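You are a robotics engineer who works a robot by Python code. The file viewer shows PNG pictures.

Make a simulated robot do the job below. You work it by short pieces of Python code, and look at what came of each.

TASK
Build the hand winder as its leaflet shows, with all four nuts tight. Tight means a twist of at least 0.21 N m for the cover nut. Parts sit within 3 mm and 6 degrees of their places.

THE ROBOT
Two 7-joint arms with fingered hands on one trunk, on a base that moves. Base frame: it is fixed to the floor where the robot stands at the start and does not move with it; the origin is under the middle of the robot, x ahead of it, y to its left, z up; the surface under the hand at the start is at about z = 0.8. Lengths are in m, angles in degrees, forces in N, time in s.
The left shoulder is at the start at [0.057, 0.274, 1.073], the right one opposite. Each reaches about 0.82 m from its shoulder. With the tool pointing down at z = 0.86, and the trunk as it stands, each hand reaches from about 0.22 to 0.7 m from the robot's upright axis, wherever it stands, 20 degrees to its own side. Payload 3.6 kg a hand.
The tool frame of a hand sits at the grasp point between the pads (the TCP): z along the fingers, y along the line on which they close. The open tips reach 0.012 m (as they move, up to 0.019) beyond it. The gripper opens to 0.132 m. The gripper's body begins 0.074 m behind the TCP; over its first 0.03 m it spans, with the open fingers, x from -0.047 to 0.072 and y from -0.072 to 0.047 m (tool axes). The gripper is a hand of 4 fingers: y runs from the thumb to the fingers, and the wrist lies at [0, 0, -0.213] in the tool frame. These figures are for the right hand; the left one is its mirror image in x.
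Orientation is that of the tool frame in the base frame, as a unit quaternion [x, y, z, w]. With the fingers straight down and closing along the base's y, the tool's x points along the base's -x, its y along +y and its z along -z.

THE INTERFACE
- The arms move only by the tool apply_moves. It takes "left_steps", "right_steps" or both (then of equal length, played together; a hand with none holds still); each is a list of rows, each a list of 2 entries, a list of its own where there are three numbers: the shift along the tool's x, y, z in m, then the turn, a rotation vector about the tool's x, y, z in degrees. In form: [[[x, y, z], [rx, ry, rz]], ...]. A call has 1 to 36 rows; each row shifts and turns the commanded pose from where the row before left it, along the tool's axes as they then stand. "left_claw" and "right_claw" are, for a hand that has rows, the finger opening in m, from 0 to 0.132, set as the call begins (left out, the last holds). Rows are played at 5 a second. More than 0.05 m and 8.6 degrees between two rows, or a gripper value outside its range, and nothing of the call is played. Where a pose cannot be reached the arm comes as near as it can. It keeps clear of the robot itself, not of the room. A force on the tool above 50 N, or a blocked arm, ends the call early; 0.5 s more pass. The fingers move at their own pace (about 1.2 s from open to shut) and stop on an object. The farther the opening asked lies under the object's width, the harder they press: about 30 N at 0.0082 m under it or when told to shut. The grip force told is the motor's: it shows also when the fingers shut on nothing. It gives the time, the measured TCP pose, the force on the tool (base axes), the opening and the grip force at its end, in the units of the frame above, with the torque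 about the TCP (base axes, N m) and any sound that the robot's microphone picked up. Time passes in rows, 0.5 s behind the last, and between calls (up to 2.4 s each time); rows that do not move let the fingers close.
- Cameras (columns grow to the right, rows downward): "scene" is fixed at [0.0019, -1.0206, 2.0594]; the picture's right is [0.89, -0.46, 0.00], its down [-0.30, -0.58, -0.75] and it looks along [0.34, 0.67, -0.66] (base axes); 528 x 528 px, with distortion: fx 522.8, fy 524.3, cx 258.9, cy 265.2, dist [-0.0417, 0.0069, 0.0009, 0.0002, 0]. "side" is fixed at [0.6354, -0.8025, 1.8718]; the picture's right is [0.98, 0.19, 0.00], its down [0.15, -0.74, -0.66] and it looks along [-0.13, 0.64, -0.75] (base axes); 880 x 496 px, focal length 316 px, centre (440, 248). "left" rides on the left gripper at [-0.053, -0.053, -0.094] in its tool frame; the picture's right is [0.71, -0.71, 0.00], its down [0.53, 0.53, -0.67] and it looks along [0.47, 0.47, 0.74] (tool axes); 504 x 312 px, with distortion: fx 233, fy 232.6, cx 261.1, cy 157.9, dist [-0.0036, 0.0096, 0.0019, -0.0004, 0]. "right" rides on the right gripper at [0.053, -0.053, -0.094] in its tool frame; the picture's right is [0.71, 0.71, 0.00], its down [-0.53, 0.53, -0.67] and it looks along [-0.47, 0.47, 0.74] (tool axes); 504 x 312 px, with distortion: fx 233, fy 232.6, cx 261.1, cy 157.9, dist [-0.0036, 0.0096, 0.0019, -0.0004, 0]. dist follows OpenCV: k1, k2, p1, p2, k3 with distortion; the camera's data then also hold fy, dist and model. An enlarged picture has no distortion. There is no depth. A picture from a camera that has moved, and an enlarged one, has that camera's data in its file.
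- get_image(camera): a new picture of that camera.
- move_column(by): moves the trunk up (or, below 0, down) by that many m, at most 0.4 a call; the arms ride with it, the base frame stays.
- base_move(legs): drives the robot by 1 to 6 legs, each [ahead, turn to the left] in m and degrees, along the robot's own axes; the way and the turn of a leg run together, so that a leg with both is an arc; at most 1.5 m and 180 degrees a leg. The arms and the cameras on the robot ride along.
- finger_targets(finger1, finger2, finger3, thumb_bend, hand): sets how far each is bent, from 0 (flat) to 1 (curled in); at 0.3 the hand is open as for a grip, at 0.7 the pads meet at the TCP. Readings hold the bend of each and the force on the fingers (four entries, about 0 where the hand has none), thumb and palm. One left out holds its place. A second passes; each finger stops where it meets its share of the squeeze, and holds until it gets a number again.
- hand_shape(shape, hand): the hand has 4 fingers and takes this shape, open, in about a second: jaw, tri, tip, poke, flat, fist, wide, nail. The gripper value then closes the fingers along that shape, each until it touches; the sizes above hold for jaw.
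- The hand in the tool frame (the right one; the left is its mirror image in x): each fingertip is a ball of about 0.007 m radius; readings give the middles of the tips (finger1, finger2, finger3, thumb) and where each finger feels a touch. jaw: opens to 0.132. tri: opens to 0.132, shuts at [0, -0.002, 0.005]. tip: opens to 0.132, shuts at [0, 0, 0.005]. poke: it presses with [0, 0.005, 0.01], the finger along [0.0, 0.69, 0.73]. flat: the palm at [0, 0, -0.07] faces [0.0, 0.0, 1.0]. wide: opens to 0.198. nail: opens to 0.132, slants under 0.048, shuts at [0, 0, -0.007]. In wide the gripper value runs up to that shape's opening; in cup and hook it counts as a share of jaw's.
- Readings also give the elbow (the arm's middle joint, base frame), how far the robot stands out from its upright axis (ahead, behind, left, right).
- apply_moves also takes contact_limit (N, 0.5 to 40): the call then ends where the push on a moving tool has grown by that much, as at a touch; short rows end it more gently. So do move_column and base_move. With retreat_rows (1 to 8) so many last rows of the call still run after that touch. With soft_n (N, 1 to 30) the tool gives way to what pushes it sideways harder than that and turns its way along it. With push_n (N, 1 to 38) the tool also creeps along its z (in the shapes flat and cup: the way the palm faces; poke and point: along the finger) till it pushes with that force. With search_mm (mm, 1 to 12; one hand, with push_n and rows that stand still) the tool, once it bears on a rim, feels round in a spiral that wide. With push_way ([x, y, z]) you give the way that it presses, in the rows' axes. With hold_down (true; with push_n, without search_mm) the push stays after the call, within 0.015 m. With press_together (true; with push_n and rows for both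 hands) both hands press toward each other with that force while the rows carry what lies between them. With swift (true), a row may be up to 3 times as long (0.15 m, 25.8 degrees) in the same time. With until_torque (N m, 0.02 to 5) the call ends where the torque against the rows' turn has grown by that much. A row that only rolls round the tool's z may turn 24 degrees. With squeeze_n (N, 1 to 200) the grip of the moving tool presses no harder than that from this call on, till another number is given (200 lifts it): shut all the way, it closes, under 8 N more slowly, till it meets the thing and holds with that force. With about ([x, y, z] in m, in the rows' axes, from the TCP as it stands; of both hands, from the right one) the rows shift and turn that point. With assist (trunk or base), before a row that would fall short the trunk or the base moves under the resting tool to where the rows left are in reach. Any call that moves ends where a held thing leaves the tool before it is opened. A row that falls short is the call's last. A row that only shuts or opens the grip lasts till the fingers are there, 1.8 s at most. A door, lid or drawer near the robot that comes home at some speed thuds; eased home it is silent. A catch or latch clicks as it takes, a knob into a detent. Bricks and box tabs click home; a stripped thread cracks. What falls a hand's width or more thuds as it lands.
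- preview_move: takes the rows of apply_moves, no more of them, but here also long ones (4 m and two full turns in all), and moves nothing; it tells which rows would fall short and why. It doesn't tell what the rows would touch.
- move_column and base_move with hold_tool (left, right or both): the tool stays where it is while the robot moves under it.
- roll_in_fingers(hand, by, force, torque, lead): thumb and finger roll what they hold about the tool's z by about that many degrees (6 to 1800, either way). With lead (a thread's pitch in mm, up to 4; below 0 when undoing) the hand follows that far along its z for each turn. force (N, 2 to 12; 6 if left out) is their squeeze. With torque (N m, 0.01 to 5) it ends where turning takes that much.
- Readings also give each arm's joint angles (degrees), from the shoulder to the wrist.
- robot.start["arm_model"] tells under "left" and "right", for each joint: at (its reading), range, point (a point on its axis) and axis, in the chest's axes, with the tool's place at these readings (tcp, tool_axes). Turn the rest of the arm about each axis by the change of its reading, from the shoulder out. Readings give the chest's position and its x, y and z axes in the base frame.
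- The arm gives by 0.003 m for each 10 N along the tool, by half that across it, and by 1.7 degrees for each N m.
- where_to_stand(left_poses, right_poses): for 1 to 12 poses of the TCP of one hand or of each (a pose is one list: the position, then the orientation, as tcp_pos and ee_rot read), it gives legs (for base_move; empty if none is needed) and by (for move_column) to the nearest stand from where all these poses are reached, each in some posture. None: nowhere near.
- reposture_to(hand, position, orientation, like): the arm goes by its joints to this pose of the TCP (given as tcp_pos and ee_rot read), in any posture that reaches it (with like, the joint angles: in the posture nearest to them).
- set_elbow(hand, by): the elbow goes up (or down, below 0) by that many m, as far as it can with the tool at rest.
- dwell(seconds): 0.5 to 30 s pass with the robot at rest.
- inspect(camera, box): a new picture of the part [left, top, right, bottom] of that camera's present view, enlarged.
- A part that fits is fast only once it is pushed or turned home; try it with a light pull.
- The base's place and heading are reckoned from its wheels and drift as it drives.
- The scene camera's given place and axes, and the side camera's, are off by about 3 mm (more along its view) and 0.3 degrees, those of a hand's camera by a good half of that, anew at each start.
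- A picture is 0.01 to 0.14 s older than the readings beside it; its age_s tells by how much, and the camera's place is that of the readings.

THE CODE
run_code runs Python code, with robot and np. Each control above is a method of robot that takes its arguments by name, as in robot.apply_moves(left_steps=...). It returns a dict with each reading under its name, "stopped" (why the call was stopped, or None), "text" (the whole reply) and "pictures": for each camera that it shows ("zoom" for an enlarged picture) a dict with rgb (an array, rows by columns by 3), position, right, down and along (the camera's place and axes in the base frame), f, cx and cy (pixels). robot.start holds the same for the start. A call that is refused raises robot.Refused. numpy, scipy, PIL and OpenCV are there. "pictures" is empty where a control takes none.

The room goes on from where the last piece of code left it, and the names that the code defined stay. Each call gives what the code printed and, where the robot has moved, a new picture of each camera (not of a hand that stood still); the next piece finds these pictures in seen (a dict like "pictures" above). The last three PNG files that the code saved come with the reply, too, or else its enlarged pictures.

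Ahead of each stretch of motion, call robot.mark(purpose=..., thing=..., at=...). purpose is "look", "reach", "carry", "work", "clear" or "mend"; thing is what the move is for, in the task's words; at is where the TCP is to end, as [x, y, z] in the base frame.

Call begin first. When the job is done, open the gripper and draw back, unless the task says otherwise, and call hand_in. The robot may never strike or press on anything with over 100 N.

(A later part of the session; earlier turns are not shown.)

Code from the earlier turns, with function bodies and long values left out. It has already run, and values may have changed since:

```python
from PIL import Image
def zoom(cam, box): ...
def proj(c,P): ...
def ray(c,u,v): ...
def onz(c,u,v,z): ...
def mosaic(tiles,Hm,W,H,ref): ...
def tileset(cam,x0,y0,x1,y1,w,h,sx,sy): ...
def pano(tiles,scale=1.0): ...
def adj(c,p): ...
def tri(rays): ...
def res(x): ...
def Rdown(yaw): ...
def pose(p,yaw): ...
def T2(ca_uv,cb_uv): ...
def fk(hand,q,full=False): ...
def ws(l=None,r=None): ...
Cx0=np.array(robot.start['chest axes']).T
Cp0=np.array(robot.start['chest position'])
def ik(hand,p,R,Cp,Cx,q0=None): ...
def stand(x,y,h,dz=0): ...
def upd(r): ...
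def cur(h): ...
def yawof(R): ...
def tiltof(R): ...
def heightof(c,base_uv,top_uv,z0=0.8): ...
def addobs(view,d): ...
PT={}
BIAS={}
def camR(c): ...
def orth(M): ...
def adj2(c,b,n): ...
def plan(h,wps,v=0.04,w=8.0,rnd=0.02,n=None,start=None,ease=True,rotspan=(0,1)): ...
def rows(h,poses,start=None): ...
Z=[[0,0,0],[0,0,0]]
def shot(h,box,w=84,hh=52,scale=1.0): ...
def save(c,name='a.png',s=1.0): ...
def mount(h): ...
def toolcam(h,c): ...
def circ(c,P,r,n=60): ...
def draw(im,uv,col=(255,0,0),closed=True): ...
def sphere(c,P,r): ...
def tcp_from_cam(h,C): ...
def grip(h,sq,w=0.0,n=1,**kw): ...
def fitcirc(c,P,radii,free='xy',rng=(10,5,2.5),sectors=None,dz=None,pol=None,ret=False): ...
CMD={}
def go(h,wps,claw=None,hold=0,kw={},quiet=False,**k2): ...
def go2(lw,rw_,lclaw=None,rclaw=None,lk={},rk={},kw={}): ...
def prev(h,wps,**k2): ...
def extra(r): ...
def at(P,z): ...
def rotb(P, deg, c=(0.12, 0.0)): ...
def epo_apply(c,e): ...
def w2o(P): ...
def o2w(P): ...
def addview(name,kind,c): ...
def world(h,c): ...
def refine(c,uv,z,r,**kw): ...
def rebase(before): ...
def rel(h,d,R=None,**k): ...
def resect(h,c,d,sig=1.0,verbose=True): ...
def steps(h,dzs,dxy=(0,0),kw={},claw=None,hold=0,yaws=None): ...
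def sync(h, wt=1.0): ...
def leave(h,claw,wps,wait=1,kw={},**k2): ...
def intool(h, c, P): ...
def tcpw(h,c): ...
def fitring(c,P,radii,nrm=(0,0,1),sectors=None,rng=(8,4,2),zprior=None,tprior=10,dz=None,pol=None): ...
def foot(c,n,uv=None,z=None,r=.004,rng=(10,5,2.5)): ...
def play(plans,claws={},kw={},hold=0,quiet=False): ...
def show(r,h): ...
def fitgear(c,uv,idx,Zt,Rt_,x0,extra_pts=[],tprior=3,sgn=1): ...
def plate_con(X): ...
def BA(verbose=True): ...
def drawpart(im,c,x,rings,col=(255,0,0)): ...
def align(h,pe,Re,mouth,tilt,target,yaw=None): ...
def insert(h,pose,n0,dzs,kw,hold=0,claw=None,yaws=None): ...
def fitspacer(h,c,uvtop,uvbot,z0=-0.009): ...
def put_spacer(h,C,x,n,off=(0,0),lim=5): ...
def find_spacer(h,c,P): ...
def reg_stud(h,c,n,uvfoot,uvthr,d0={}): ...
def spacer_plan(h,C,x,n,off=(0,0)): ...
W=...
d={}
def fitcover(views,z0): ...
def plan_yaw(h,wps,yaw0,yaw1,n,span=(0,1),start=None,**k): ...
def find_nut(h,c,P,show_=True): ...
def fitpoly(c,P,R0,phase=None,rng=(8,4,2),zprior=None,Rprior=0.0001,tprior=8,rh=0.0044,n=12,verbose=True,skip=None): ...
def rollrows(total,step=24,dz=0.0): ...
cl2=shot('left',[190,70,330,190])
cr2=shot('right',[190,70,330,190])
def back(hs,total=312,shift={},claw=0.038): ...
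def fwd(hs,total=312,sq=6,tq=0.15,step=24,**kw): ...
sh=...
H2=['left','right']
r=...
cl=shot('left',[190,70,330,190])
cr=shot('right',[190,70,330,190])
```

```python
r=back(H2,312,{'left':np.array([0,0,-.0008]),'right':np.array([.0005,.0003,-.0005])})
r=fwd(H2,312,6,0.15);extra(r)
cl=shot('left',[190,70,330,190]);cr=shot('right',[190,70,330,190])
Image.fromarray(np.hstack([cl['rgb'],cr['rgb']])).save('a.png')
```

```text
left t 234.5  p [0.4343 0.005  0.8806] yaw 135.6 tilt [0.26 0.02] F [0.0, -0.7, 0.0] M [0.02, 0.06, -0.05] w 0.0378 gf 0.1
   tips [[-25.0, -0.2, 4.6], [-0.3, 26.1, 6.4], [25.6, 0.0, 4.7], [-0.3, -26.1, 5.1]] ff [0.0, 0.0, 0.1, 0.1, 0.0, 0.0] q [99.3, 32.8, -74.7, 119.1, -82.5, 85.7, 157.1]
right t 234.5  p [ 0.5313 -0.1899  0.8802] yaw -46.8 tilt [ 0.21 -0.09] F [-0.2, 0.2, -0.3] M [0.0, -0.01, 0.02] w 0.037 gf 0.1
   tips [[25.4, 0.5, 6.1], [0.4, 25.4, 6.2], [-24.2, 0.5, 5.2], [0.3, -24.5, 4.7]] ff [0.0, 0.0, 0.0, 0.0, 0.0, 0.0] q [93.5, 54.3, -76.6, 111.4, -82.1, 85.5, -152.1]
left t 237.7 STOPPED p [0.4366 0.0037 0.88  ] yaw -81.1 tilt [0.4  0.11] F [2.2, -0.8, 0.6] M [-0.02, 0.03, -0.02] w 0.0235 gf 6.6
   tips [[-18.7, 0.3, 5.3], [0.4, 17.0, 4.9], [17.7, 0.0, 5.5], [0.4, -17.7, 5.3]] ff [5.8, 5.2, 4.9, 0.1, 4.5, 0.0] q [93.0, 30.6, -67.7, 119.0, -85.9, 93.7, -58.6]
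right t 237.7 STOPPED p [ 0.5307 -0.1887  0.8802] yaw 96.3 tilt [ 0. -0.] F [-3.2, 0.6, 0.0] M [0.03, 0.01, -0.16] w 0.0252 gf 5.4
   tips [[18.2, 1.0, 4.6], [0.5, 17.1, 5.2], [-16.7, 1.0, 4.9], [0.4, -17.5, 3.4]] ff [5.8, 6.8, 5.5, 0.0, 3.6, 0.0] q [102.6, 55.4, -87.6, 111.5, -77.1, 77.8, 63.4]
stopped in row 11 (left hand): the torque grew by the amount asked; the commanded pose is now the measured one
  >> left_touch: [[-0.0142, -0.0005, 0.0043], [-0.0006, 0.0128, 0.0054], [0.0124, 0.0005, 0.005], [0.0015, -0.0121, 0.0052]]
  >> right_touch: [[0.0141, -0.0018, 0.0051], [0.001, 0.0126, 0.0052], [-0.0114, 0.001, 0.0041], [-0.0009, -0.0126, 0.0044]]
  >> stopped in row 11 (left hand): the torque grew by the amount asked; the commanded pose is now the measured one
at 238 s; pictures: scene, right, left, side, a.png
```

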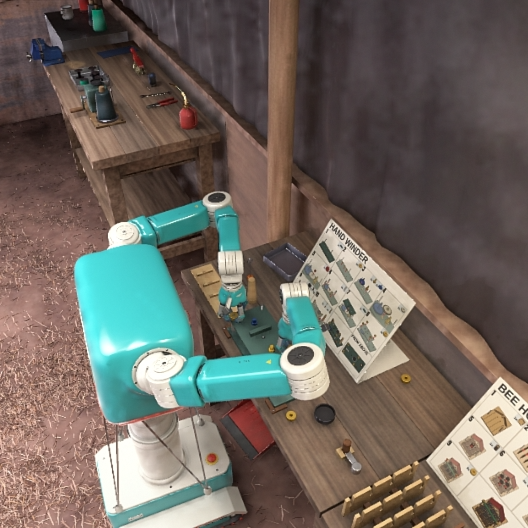

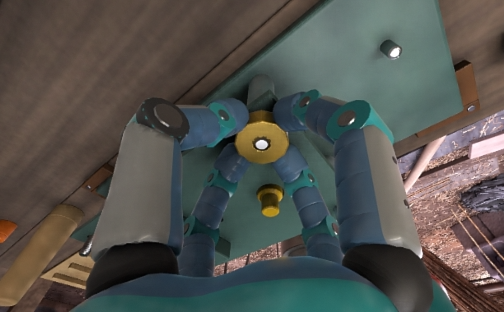

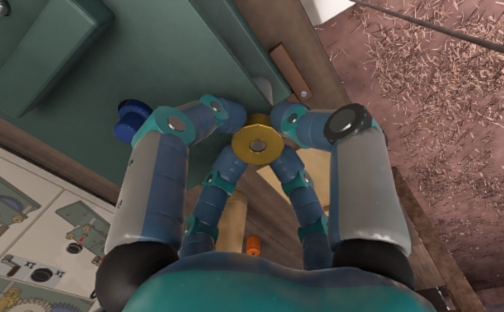

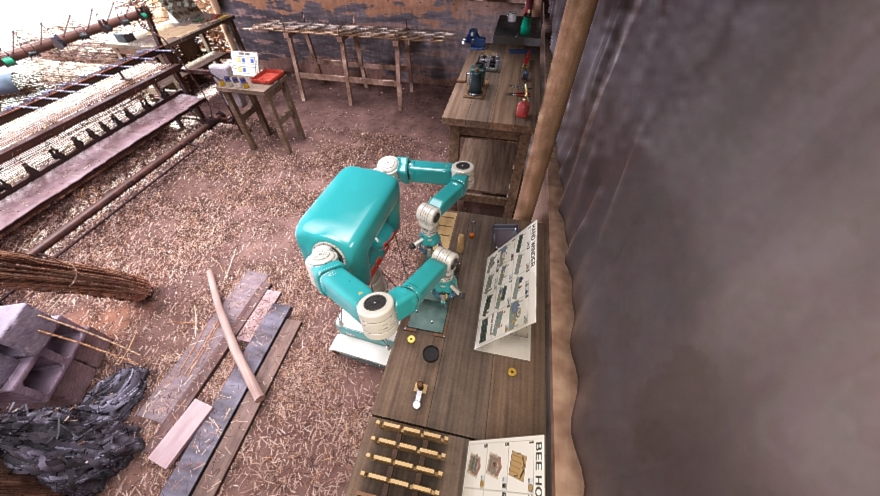

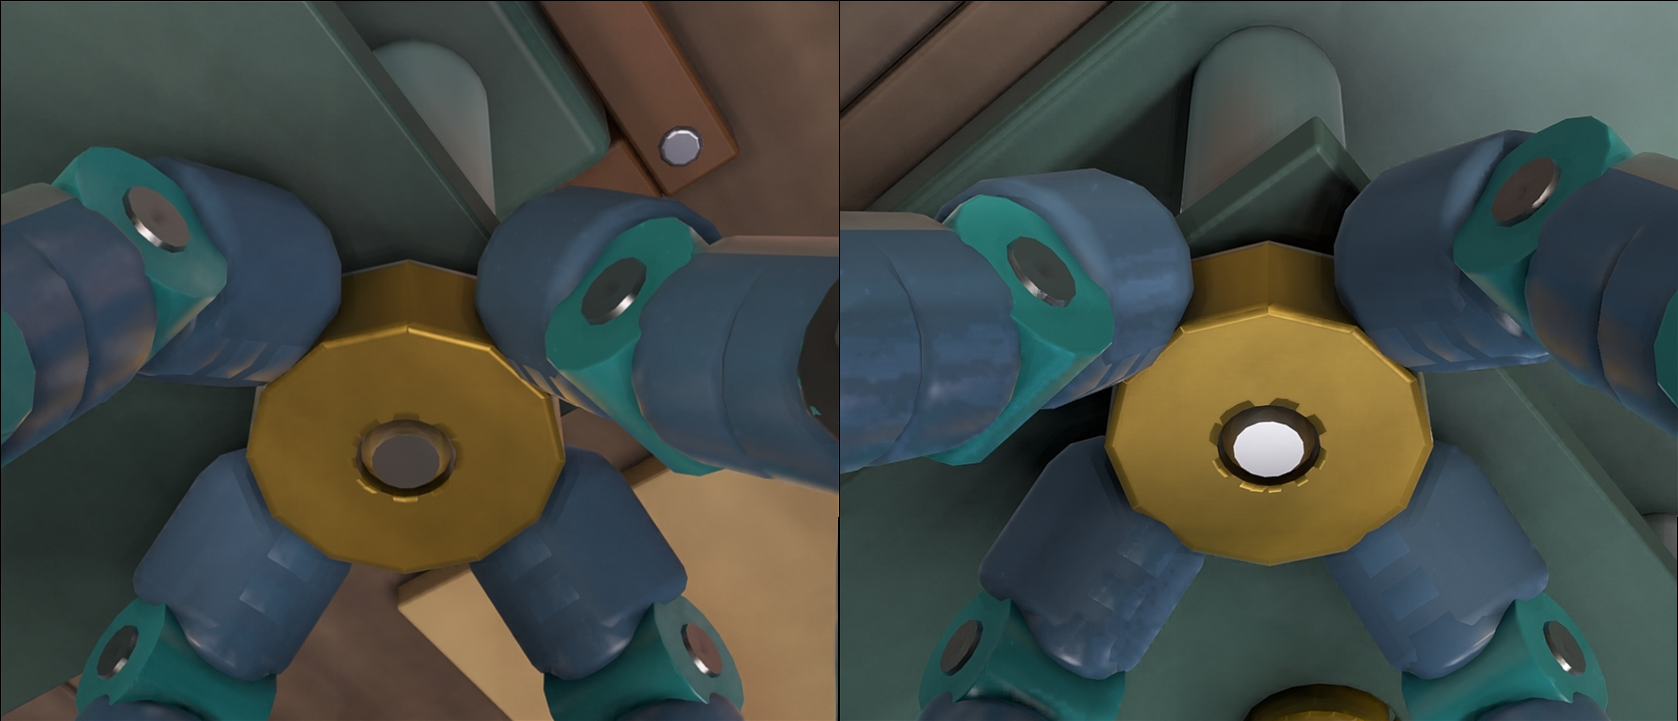

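```python
robot.mark(purpose='work',thing='tighten the nut on the first stud',at=[0.4356,0.0051,0.880])
y0=yawof(cur('left')[1])
r=upd(robot.apply_moves(left_steps=[Z]+[[[0,0,0],[0,0,2.5]]]*30,left_claw=0.0,squeeze_n=12,until_torque=0.30));show(r,'left');show(r,'right');extra(r)
print('turned',y0-yawof(cur('left')[1]))
cl2=shot('left',[190,70,330,190])
for c in(cl,cl2): x,o=fitpoly(toolcam('left',c),[0,0,0],0.0135,Rprior=0.0005,rng=(14,8,4,2))
Image.fromarray(np.hstack([cl['rgb'],cl2['rgb']])).save('a.png')
```

```text
left t 241.2 STOPPED p [0.4368 0.0037 0.8797] yaw -102.5 tilt [ 0.23 -0.11] F [1.3, -1.1, 1.3] M [-0.01, -0.01, 0.19] w 0.0224 gf 12.0
   tips [[-18.7, 0.3, 5.3], [0.4, 17.0, 4.9], [17.7, 0.0, 5.5], [0.7, -16.5, 4.8]] ff [11.7, 11.5, 10.6, 0.1, 11.0, 0.0] q [92.3, 30.5, -67.2, 119.0, -86.3, 94.2, -80.1]
right t 241.2 STOPPED p [ 0.5303 -0.1887  0.8801] yaw 95.9 tilt [0.23 0.26] F [-1.1, -1.0, 1.4] M [-0.02, 0.0, -0.09] w 0.0237 gf 6.1
   tips [[18.2, 1.0, 4.6], [0.1, 16.8, 4.7], [-16.7, 1.0, 4.9], [0.3, -18.2, 5.3]] ff [5.9, 6.4, 4.7, 0.0, 3.8, 0.0] q [102.5, 55.5, -87.6, 111.6, -77.1, 77.7, 63.7]
  >> left_touch: [[-0.0141, -0.0006, 0.0051], [-0.0011, 0.0132, 0.0053], [0.0131, 0.0009, 0.0044], [0.0011, -0.0133, 0.005]]
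  >> right_touch: [[0.0139, -0.0011, 0.0052], [0.0014, 0.0127, 0.0046], [-0.0117, 0.0012, 0.0055], [-0.001, -0.0124, 0.005]]
  >> stopped in row 12 (left hand): the torque grew by the amount asked; the commanded pose is now the measured one
turned 21.422848140082493
poly [-2.4  -2.06 -2.8 ] tilt [ 0.2 -2.1] ph 15.0 R 13.50 inl 0.77
poly [-2.21 -2.02 -2.97] tilt [-0.6 -1.1] ph 12.1 R 13.50 inl 0.90
at 241 s; pictures: scene, left, side, a.png
```

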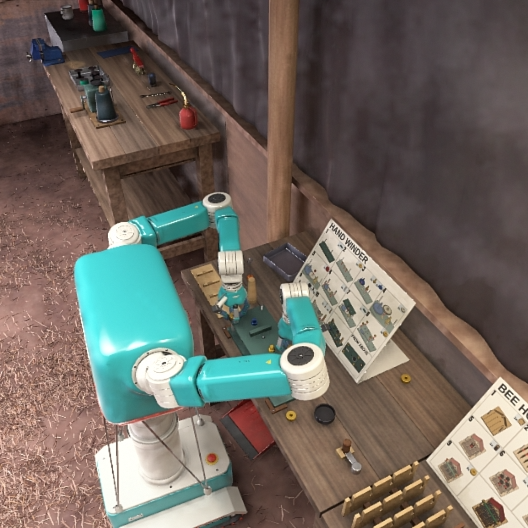

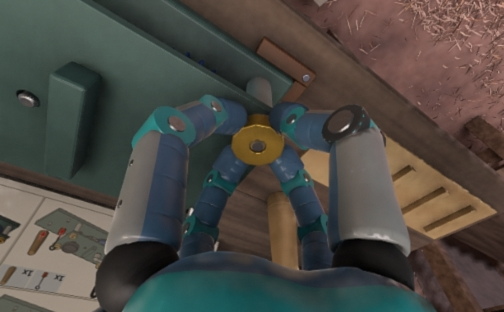

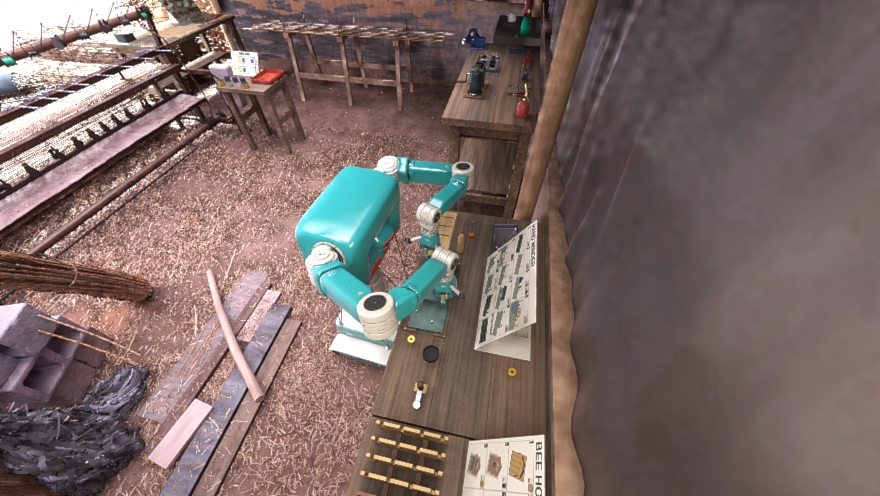

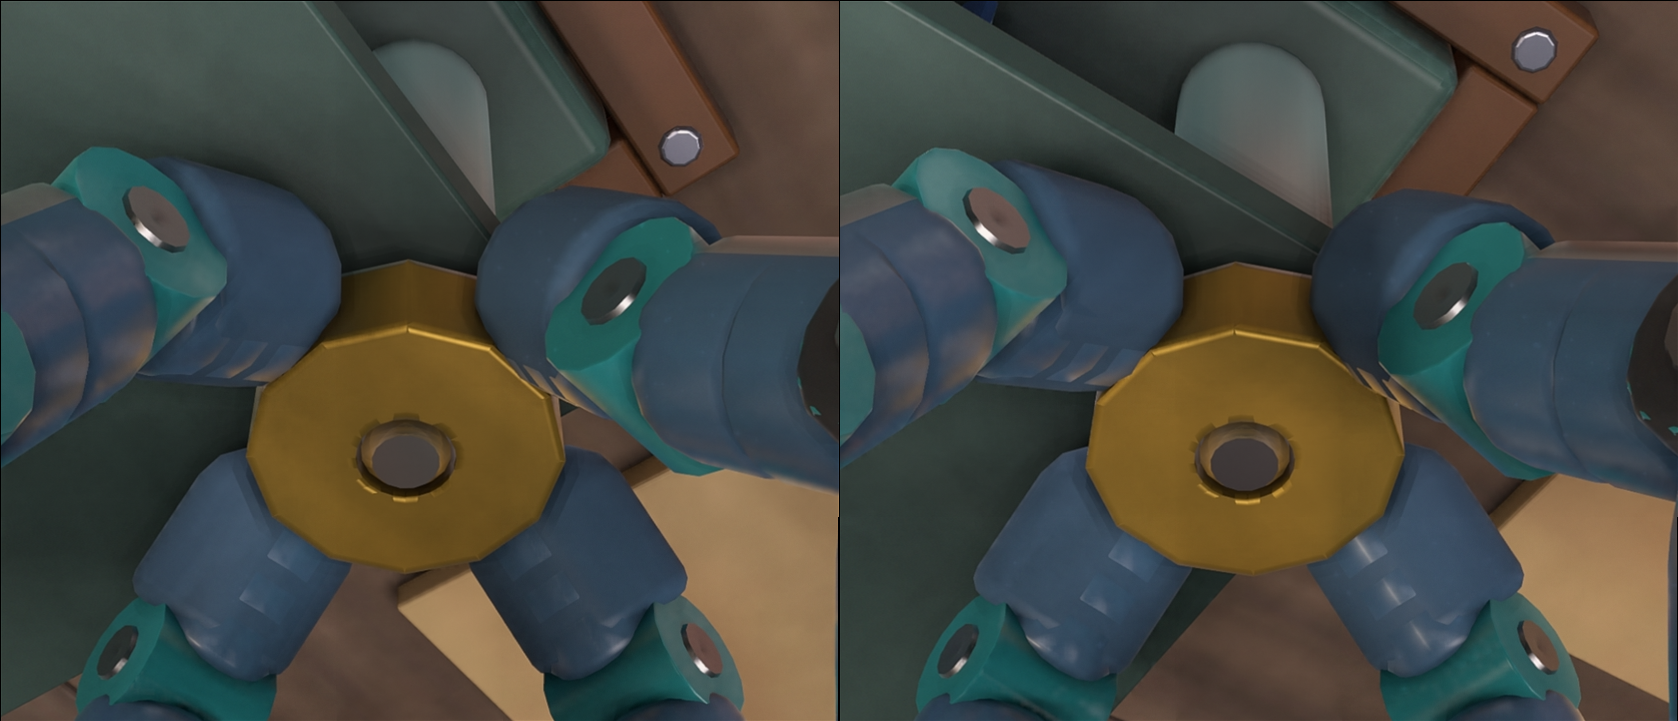

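```python
robot.mark(purpose='work',thing='tighten the nuts on the first and fourth stud',at=[0.5301,-0.1889,0.880])
y0=yawof(cur('right')[1])
r=upd(robot.apply_moves(right_steps=[Z]+[[[0,0,0],[0,0,2.5]]]*30,right_claw=0.0,squeeze_n=12,until_torque=0.35));show(r,'right');print(r['stopped'])
print('turned',y0-yawof(cur('right')[1]))
if r['stopped']:
    st=[[[0,0,0],[0,0,2.0]]]*2+[Z]*3
    r=upd(robot.apply_moves(left_steps=st,right_steps=st));show(r,'left');show(r,'right');print(r['text'])
```

```text
right t 246.7 STOPPED p [ 0.5296 -0.1895  0.8797] yaw 51.7 tilt [-0.05  0.1 ] F [-0.9, -0.2, 1.6] M [0.01, 0.0, 0.22] w 0.024 gf 12.5
   tips [[17.5, -0.6, 3.9], [-0.2, 16.0, 4.1], [-16.7, 1.0, 4.9], [0.5, -17.8, 4.4]] ff [11.3, 11.4, 10.1, 0.0, 10.1, 0.1] q [104.1, 55.6, -89.8, 111.6, -76.1, 76.2, 107.6]
stopped in row 21 (right hand): the torque grew by the amount asked; the commanded pose is now the measured one
turned 44.21912185944178
left t 248.2  p [0.4369 0.0036 0.8797] yaw -106.0 tilt [0.18 0.14] F [0.4, -1.9, 2.2] M [0.0, -0.01, 0.35] w 0.0227 gf 12.3
   tips [[-18.7, 0.3, 5.3], [0.4, 17.0, 4.9], [17.7, 0.0, 5.5], [0.7, -16.5, 4.8]] ff [13.1, 12.9, 11.1, 0.0, 12.0, 0.0] q [92.3, 30.4, -67.1, 118.9, -86.2, 94.3, -83.6]
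right t 248.2  p [ 0.5295 -0.1894  0.8799] yaw 48.1 tilt [0.01 0.26] F [-1.2, -1.3, 0.8] M [0.01, 0.01, 0.38] w 0.0246 gf 12.0
   tips [[17.4, -0.1, 4.9], [-0.2, 16.0, 4.1], [-16.7, 1.0, 4.9], [-0.8, -18.1, 5.2]] ff [12.1, 11.7, 11.3, 0.1, 10.9, 0.1] q [104.3, 55.6, -89.9, 111.6, -75.9, 76.1, 111.1]
clock: 248.2
left_tcp_pos: [0.4369, 0.0036, 0.8797]
left_ee_rot: [0.799, 0.602, 0.002, 0.0]
left_ft_force: [0.4, -1.9, 2.2]
left_mean force: [0.47, -1.3, 2.38]
left_moment: [0.0, -0.01, 0.35]
left_width: 0.0227
left_finger_force: 12.3
left_shape: jaw
left_bend: [0.64, 0.64, 0.64, 0.63]
left_finger forces: [13.1, 12.9, 11.1, 0.0, 12.0, 0.0]
left_fingertips: [[-0.0187, 0.0003, 0.0053], [0.0004, 0.017, 0.0049], [0.0177, 0.0, 0.0055], [0.0007, -0.0165, 0.0048]]
left_touch: [[-0.0136, -0.0005, 0.0057], [-0.0009, 0.0126, 0.0048], [0.0126, 0.0017, 0.0048], [0.0013, -0.0137, 0.0049]]
left_joint angles: [92.3, 30.4, -67.1, 118.9, -86.2, 94.3, -83.6]
left_elbow: [0.5156, 0.281, 1.0729]
right_tcp_pos: [0.5295, -0.1894, 0.8799]
right_ee_rot: [-0.407, 0.913, 0.002, 0.001]
right_ft_force: [-1.2, -1.3, 0.8]
right_mean force: [-0.45, -0.58, -0.06]
right_moment: [0.01, 0.01, 0.38]
right_width: 0.0246
right_finger_force: 12.0
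right_shape: jaw
right_bend: [0.64, 0.65, 0.64, 0.62]
right_finger forces: [12.1, 11.7, 11.3, 0.1, 10.9, 0.1]
right_fingertips: [[0.0174, -0.0001, 0.0049], [-0.0002, 0.016, 0.0041], [-0.0167, 0.001, 0.0049], [-0.0008, -0.0181, 0.0052]]
right_touch: [[0.0137, 0.0014, 0.005], [-0.0013, 0.0133, 0.0037], [-0.0131, -0.0012, 0.0052], [0.001, -0.0137, 0.0046]]
right_joint angles: [104.3, 55.6, -89.9, 111.6, -75.9, 76.1, 111.1]
right_elbow: [0.4046, -0.4448, 1.1544]
left joints allow a turn about the tool's z of: [80.0, -260.0]
right joints allow a turn about the tool's z of: [60.0, -280.0]
trunk travel left (down, up): [-0.32, 0.356]
robot x, y, heading: [0.1258, 0.0054, -5.0]
stands out: [0.475, 0.258, 0.374, 0.488]
chest position: [0.1388, 0.0025, 1.0431]
chest axes: [[0.9925, -0.0905, -0.0824], [0.0909, 0.9959, 0.0002], [0.082, -0.0077, 0.9966]]
at 248 s; pictures: scene, right, left, side
```

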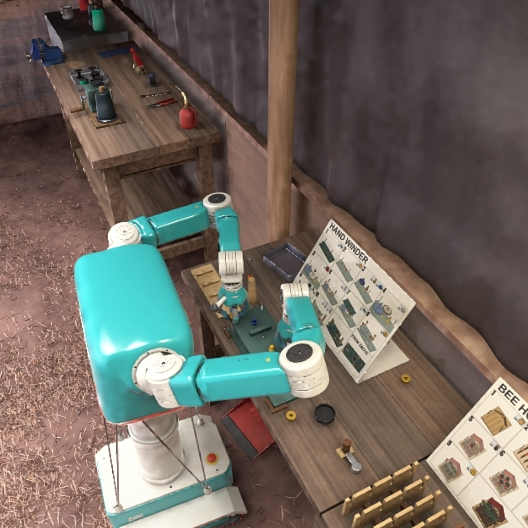

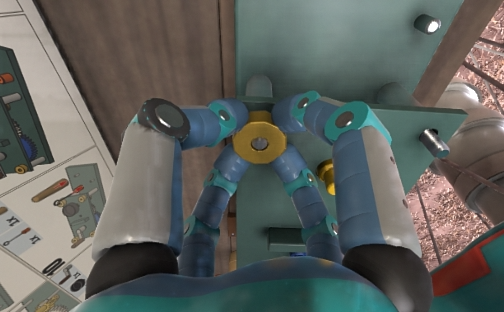

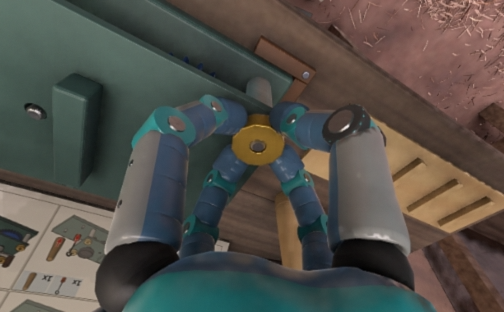

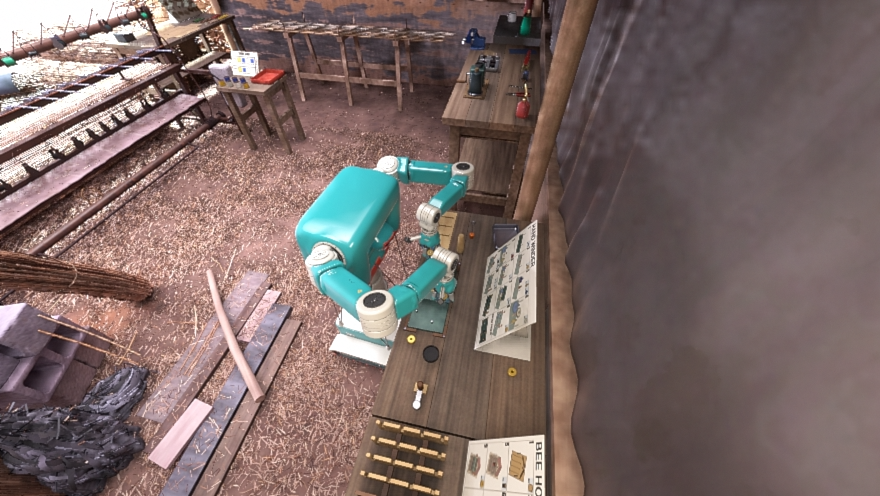

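```python
def pose(P,yaw): return list(map(float,P))+Rdown(yaw).as_quat().tolist()
n4=at(PT['nut4'],0.8135);n3=at(PT['nut3'],0.8135)
for nm,rp,lp in(('n4',[pose(n4,200)],None),('n4,S3',[pose(n4,200),pose(at(PT['S3'],.88),200)],None),('n4,S2,n3,S3',[pose(n4,200),pose(at(PT['S2'],.88),200),pose(n3,200),pose(at(PT['S3'],.88),200)],None)):
    r=robot.where_to_stand(right_poses=rp);print(nm,r['text'][:400])
```

```text
n4 legs: [[0.0, -26.6], [0.1677, 0.0], [0.0, 41.6]]
by: 0.0
n4,S3 legs: [[0.0, -63.4], [0.1677, 0.0], [0.0, 78.4]]
by: -0.1
n4,S2,n3,S3 legs: [[0.0, 30.0]]
by: -0.2
at 248 s; pictures: scene, side
```

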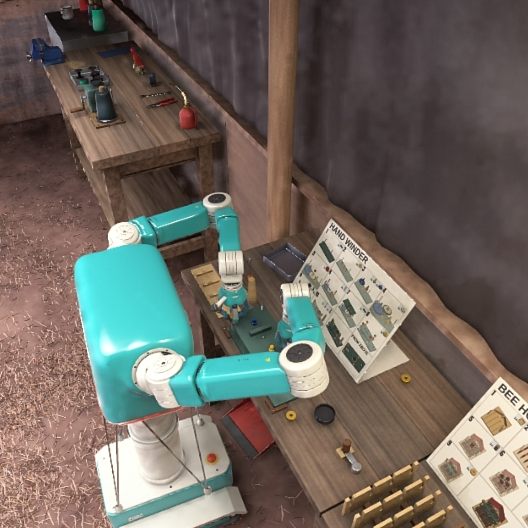

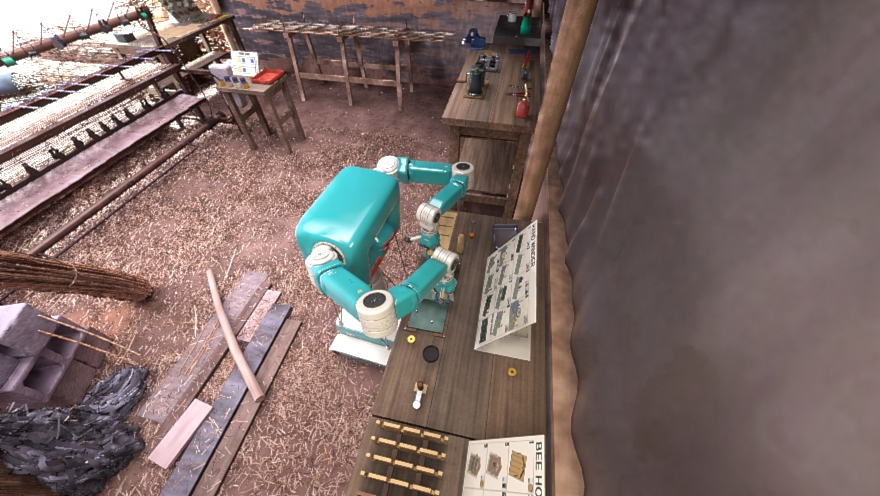

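```python
print(Cp0,Cx0)
def ikw(h,P,yaw,st,q0=None):
    q,e=ik(h,P,Rdown(yaw).as_matrix(),*stand(*st),q0=q0);return q,e
for hd in(-5,5,8,10,12,15):
    st=(0.1258,0.0054,hd)
    print('heading',hd)
    for nm,h,P,yaw in(('n4','right',n4,135),('n4h','right',at(n4,.84),135),('n3','right',n3,135),('S3','right',at(PT['S3'],.88),135),('S2r','right',at(PT['S2'],.88),135),('S2l','left',at(PT['S2'],.88),0)):
        q,e=ikw(h,P,yaw,st);print('   ',nm,q.round(0),'%.1f'%e)
```

```text
[ 0.0181 -0.      1.0477] [[ 0.9969  0.      0.0788]
 [ 0.      1.      0.    ]
 [-0.0788  0.      0.9969]]
heading -5
    n4 [ 89.  28. -85.  11. -78.  81. -49.] 40.0
    n4h [ 91.  28. -83.  11. -80.  83. -49.] 39.1
    n3 [ 48.  79. -45. 132. -95.  90.  12.] 0.0
    S3 [ 86.  58. -67. 134. -84.  90.  44.] 0.0
    S2r [113.  23. -91.  90. -70.  73.  35.] 0.0
    S2l [107.  35. -88. 102. -75.  76.   1.] 0.0
heading 5
    n4 [ 84.  39. -78.  11. -83.  85. -51.] 2.9
    n4h [ 87.  39. -77.  11. -85.  88. -51.] 2.0
    n3 [ 24.  97. -27. 140. -92.  78.  14.] 0.0
    S3 [ 67.  64. -47. 143. -84. 101.  53.] 0.0
    S2r [110.  35. -92. 102. -73.  73.  45.] 0.0
    S2l [113.  23. -91.  89. -70.  74. -10.] 0.0
heading 8
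    n4 [ 82.  52. -83.  31. -78.  83. -42.] 0.0
    n4h [ 85.  53. -83.  32. -78.  85. -41.] 0.0
    n3 [  1. 103.  -8. 142. -91.  73.  14.] 0.0
    S3 [ 54.  56. -31. 144. -85. 115.  55.] 6.9
    S2r [109.  39. -92. 106. -74.  73.  48.] 0.0
    S2l [113.  19. -90.  86. -70.  74. -13.] 0.0
heading 10
    n4 [ 81.  58. -84.  39. -77.  82. -38.] 0.0
    n4h [ 84.  59. -86.  40. -76.  84. -38.] 0.0
    n3 [  1. 120. -17. 143. -87.  54.  14.] 0.0
    S3 [ 53.  58. -29. 144. -83. 115.  55.] 14.6
    S2r [109.  42. -92. 108. -75.  73.  50.] 0.0
    S2l [114.  16. -91.  83. -69.  74. -15.] 0.0
heading 12
    n4 [ 79.  63. -82.  45. -78.  81. -36.] 0.0
    n4h [ 81.  64. -81.  45. -79.  84. -36.] 0.0
    n3 [-13. 145. -18. 144. -76.  26.   7.] 0.0
    S3 [ 51.  59. -27. 144. -82. 115.  56.] 22.3
    S2r [108.  44. -92. 111. -75.  73.  51.] 0.0
    S2l [115.  14. -91.  80. -68.  74. -17.] 0.0
heading 15
    n4 [ 75.  70. -78.  51. -80.  81. -33.] 0.0
    n4h [ 78.  71. -78.  52. -79.  84. -33.] 0.0
    n3 [-11. 147. -25. 144. -71.  22.   1.] 9.7
    S3 [ 48.  62. -23. 144. -80. 115.  56.] 33.7
    S2r [107.  48. -91. 114. -76.  73.  54.] 0.0
    S2l [115.  10. -91.  76. -67.  75. -20.] 0.0
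at 248 s; pictures: none, as the robot has not moved
```

```python
cs=shot('side',[385,235,545,410],w=146,hh=82);save(cs,'side.png')
cc=shot('scene',[255,270,425,440],w=88,hh=88);save(cc,'scene.png')
print(cs['rgb'].shape,cc['rgb'].shape)
```

```text
(1056, 964, 3) (1025, 1026, 3)
at 248 s; pictures: side.png, scene.png
```

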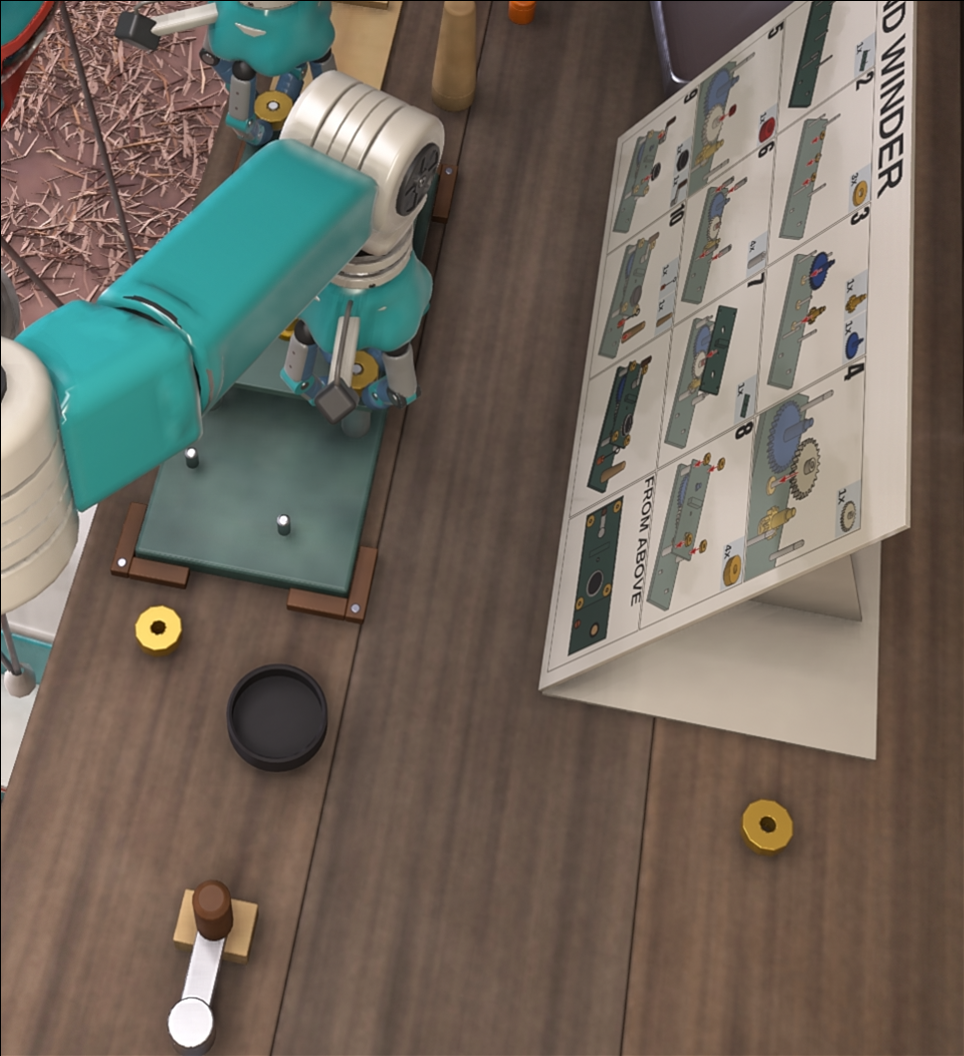

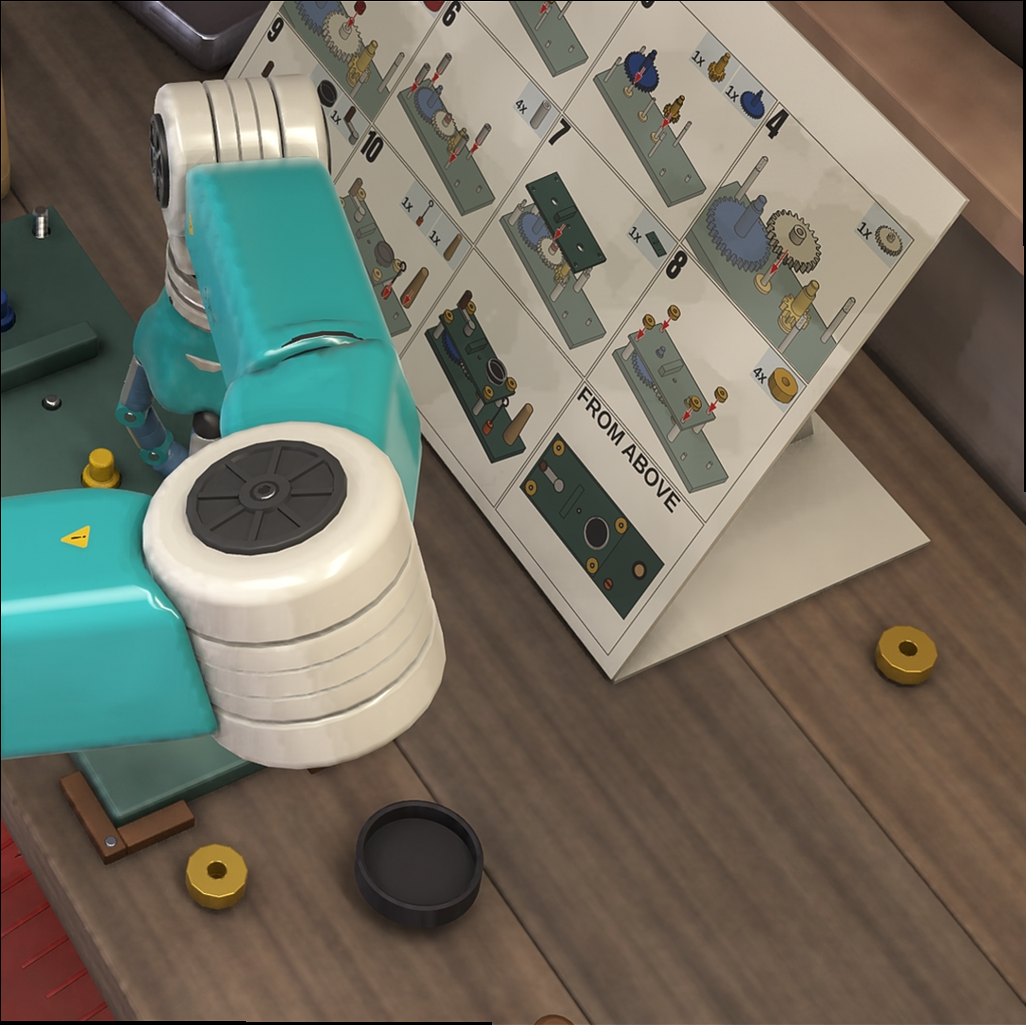

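```python
S_=adj2(cs,BIAS['side'],np.zeros(6));C_=adj2(cc,BIAS['scene'],np.zeros(6))
def tr(us,uc): 
    o=tri([ray(S_,*us),ray(C_,*uc)]);return o
for nm,a,b in(('nut3',(158,627),(217,870)),('nut4',(768,823),(908,648)),('lf_tr',(910,526),(968,200)),('lf_br',(541,690),(614,682)),('foot',(875,758),(930,541)),('j3',(122,563),(110,842)),('jigend',(188,568),(186,801))):
    print(nm,tr(a,b))
print('jig edge',onz(S_,112,572,.8066),onz(S_,187,584,.8066))
# wrist housing width in scene picture
W=cur('right')[0]+[0,0,.213];d=(W-C_['position'])@C_['along'];print('wrist width',(330-153)*d/C_['f'],proj(C_,W))
d=(W-S_['position'])@S_['along'];print(proj(S_,W),np.hypot(425-300,185-105)*d/S_['f'])
```

```text
Traceback (most recent call last):
  File "code124", line 6, in <module>
    print(nm,tr(a,b))
             ~~^^^^^
  File "code124", line 4, in tr
    o=tri([ray(S_,*us),ray(C_,*uc)]);return o
  File "code5", line 61, in tri
    for o,d in rays:
        ^^^
ValueError: too many values to unpack (expected 2)
at 248 s; pictures: none, as the robot has not moved
```

```python
def tr(us,uc): return tri([(S_['position'],ray(S_,*us)),(C_['position'],ray(C_,*uc))])
for nm,a,b in(('nut3',(158,627),(217,870)),('nut4',(768,823),(908,648)),('lf_tr',(910,526),(968,200)),('lf_br',(541,690),(614,682)),('foot',(875,758),(930,541)),('j3',(122,563),(110,842)),('jigend',(188,568),(186,801))):
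    print(nm,tr(a,b))
print('jig edge',onz(S_,112,572,.8066),onz(S_,187,584,.8066))
W=cur('right')[0]+[0,0,.213];d=(W-C_['position'])@C_['along'];print('wrist width',(330-153)*d/C_['f'],proj(C_,W))
d=(W-S_['position'])@S_['along'];print(proj(S_,W),np.hypot(425-300,185-105)*d/S_['f'])
```

```text
nut3 [ 0.4416 -0.345   0.8142]
nut4 [ 0.7989 -0.39    0.8139]
lf_tr [ 0.8191 -0.3349  1.0621]
lf_br [ 0.6677 -0.3346  0.8018]
foot [ 0.8587 -0.3368  0.8016]
j3 [ 0.4082 -0.3055  0.8056]
jigend [ 0.449  -0.303   0.8085]
jig edge [ 0.404  -0.3128  0.8066] [ 0.4504 -0.3115  0.8066]
wrist width 0.07730108609881058 [240.4797 153.5559]
[359.6748 151.697 ] 0.07762696595666202
at 248 s; pictures: none, as the robot has not moved
```

```python
for h in H2: CMD[h]=(cur(h)[0],Rdown(yawof(cur(h)[1])))
yl=yawof(cur('left')[1]);yr=yawof(cur('right')[1]);print(yl,yr)
N=24
pr=plan_yaw('right',[at(CMD['right'][0],.925),(0.475,-0.305,0.915),at(PT['nut3'],.87),at(PT['nut3'],.833)],yr,225,N,span=(0.04,0.96),rnd=0.03)
pl=plan_yaw('left',[at(CMD['left'][0],.94),(0.41,0.18,0.97),(0.37,0.38,0.97)],yl,-30,N,span=(0.15,1),rnd=0.04)
t=robot.preview_move(left_steps=rows('left',pl,CMD['left']),right_steps=rows('right',pr,CMD['right']))['text'];print(t)
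print([ (p.round(3).tolist(),round(yawof(R))) for p,R in pr])
```

```text
-106.00842460340748 48.05329441636718
left hand would fall short: row 16, 17, 18 (row 16: joint 4, 6 at its end (1 is at the shoulder); short by 0.014 m and 3.0 degrees; another posture of the arm reaches the last pose; with assist the robot looks for a place from which the rows are in reach)
left fingertips at the last pose, as now bent (base frame): [[0.388, 0.373, 0.964], [0.381, 0.397, 0.964], [0.357, 0.391, 0.964], [0.364, 0.367, 0.964]]
right fingertips at the last pose, as now bent (base frame): [[0.452, -0.331, 0.827], [0.451, -0.354, 0.828], [0.428, -0.355, 0.827], [0.427, -0.33, 0.827]]
[([0.53, -0.189, 0.884], 48), ([0.53, -0.189, 0.892], 56), ([0.529, -0.19, 0.904], 64), ([0.527, -0.194, 0.914], 72), ([0.523, -0.203, 0.921], 80), ([0.518, -0.213, 0.923], 88), ([0.513, -0.224, 0.922], 96), ([0.508, -0.235, 0.921], 104), ([0.503, -0.245, 0.92], 112), ([0.498, -0.256, 0.919], 120), ([0.493, -0.267, 0.918], 129), ([0.488, -0.277, 0.917], 137), ([0.483, -0.288, 0.916], 145), ([0.477, -0.298, 0.913], 153), ([0.472, -0.307, 0.908], 161), ([0.466, -0.316, 0.902], 169), ([0.46, -0.323, 0.895], 177), ([0.454, -0.33, 0.887], -175), ([0.449, -0.336, 0.878], -167), ([0.445, -0.34, 0.868], -159), ([0.443, -0.343, 0.857], -151), ([0.442, -0.345, 0.845], -143), ([0.442, -0.345, 0.837], -135), ([0.442, -0.345, 0.833], -135)]
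at 248 s; pictures: scene, side
```

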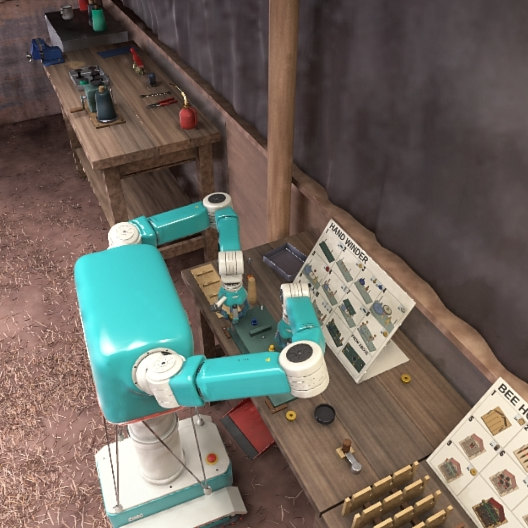

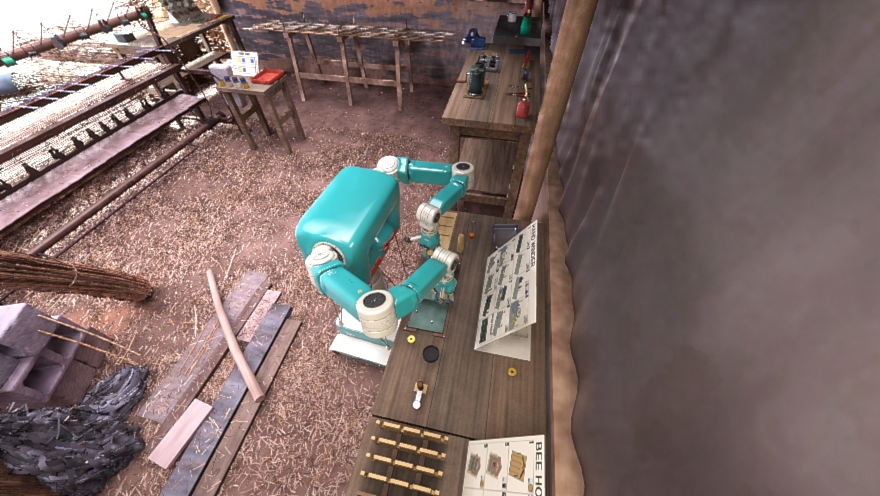

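```python
pl=plan_yaw('left',[at(CMD['left'][0],.94),(0.47,0.18,0.965),(0.47,0.39,0.965)],yl,-30,N,span=(0.15,1),rnd=0.04)
t=robot.preview_move(left_steps=rows('left',pl,CMD['left']),right_steps=rows('right',pr,CMD['right']))['text'];print(t.split('\n')[0])
if t.startswith('every'):
    robot.mark(purpose='reach',thing='third nut',at=at(PT['nut3'],.833))
    r=play({'left':[CMD['left']]+pl,'right':[CMD['right']]+pr},{'left':0.044,'right':0.044})
    c=shot('right',[205,60,315,175]);Q,Rw=find_nut('right',c,at(PT['nut3'],0.8127));Image.fromarray(c['ov']).save('a.png')
    x,o=fitpoly(toolcam('right',c),Q,0.0142,zprior=1e-4,Rprior=0.001)
```

```text
every row is in reach
left t 254.5  p [0.4726 0.3918 0.9643] yaw -30.5 tilt [ 0.44 -0.12] F [-0.4, 0.3, 0.8] M [-0.04, -0.02, -0.05] w 0.0435 gf 0.0
   tips [[-29.7, -0.3, 4.9], [-0.1, 27.9, 5.8], [27.7, -0.3, 5.3], [0.5, -28.0, 5.8]] ff [0.1, 0.0, 0.1, 0.1, 0.1, 0.0] q [72.7, 112.0, -52.8, 127.7, -65.3, 90.5, -77.9]
   meas-cmd mm [ 2.6  1.8 -0.7]
right t 254.5  p [ 0.4393 -0.3435  0.8321] yaw -136.0 tilt [0.02 0.26] F [0.1, 0.2, -0.1] M [0.04, 0.01, 0.0] w 0.0448 gf 0.1
   tips [[29.5, 0.3, 4.6], [0.0, 28.0, 5.1], [-28.2, -0.8, 5.9], [0.1, -28.3, 5.7]] ff [0.0, 0.0, 0.0, 0.0, 0.1, 0.1] q [83.2, 87.4, -82.2, 133.1, -86.9, 74.9, -76.3]
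   meas-cmd mm [-2.4  1.2 -0.9]
right nut top in tool [-1.4  4.4 19.3] pred [ 0.3  3.5 19.3] q 0.94 [0.0044 0.0132]
poly [-1.34  4.33 19.33] tilt [-0.3  1.2] ph 9.9 R 13.52 inl 1.00
at 254 s; pictures: scene, right, left, side, a.png
```

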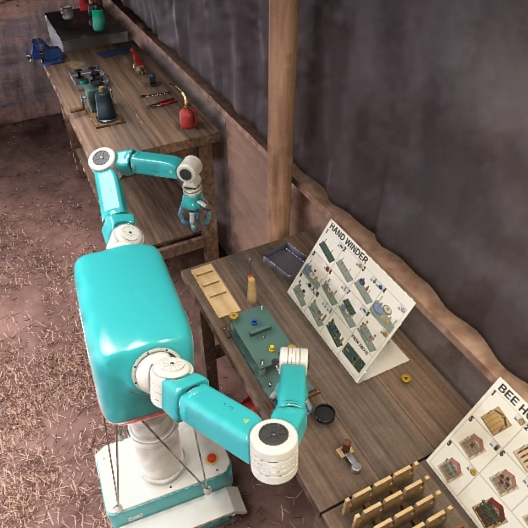

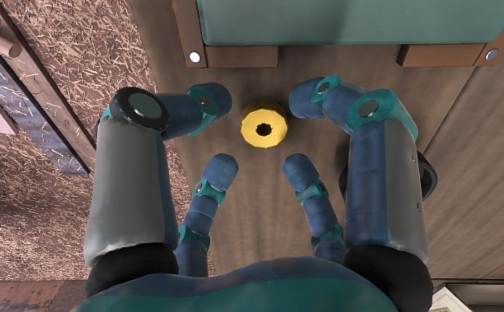

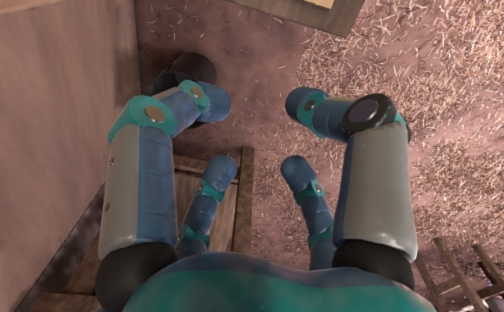

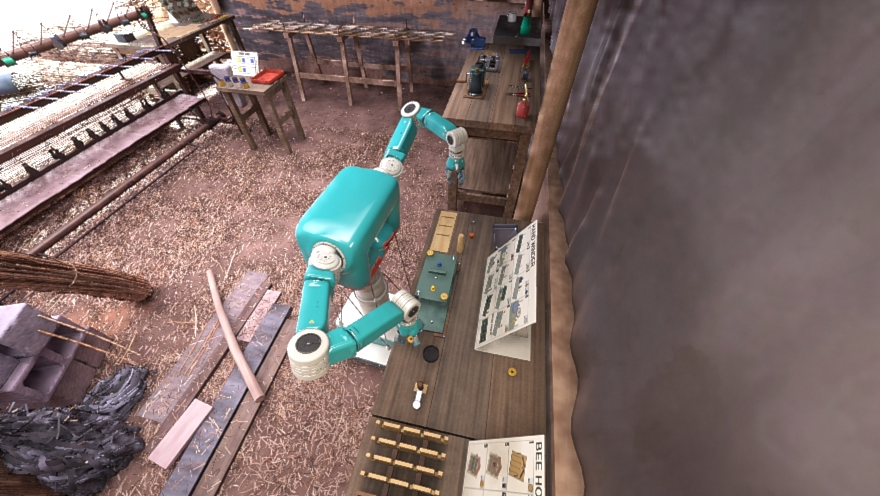

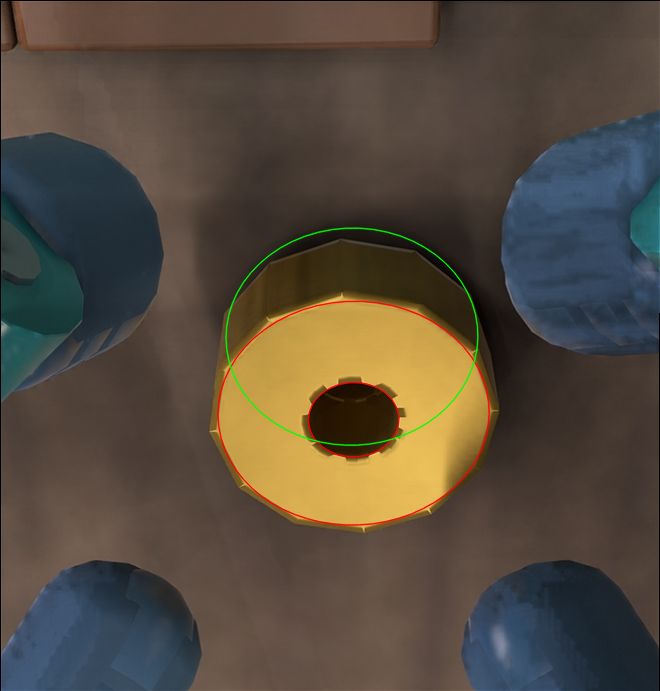

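```python
pw,Rw=tcpw('right',c);Qn=np.array([-.0008,.0038,.0183]);P=pw+Rw.apply(Qn);print(pw,P,PT['nut3'])
robot.mark(purpose='reach',thing='third nut',at=at(P,.8145))
tgt=np.array([P[0]-0.0005,P[1]+0.0003,0.8147])
r=go('right',[(tgt,None)],n=3,claw=0.040,kw=dict(contact_limit=4))
c=shot('right',[205,80,315,185]);save(c,'a.png')
x,o=fitpoly(toolcam('right',c),[0,0,.001],0.01335,Rprior=0.0001,rng=(14,8,4,2))
```

```text
[ 0.439  -0.3425  0.832 ] [ 0.4411 -0.3457  0.8137] [ 0.4417 -0.3447  0.8139]
right t 255.6  p [ 0.4381 -0.3431  0.8137] yaw -136.1 tilt [0.02 0.26] F [0.7, 0.0, -0.6] M [-0.01, 0.0, -0.01] w 0.0393 gf 0.0
   tips [[26.5, 0.3, 5.5], [0.0, 26.1, 4.6], [-26.0, 0.5, 5.1], [0.3, -27.2, 5.1]] ff [0.0, 0.0, 0.0, 0.0, 0.0, 0.1] q [80.7, 86.6, -83.2, 133.1, -90.1, 73.1, -75.4]
   meas-cmd mm [-2.5  2.3 -1. ]
poly [ 3.77  0.69 -5.83] tilt [4.3 0.1] ph 9.8 R 13.35 inl 0.86
at 256 s; pictures: scene, right, side, a.png
```

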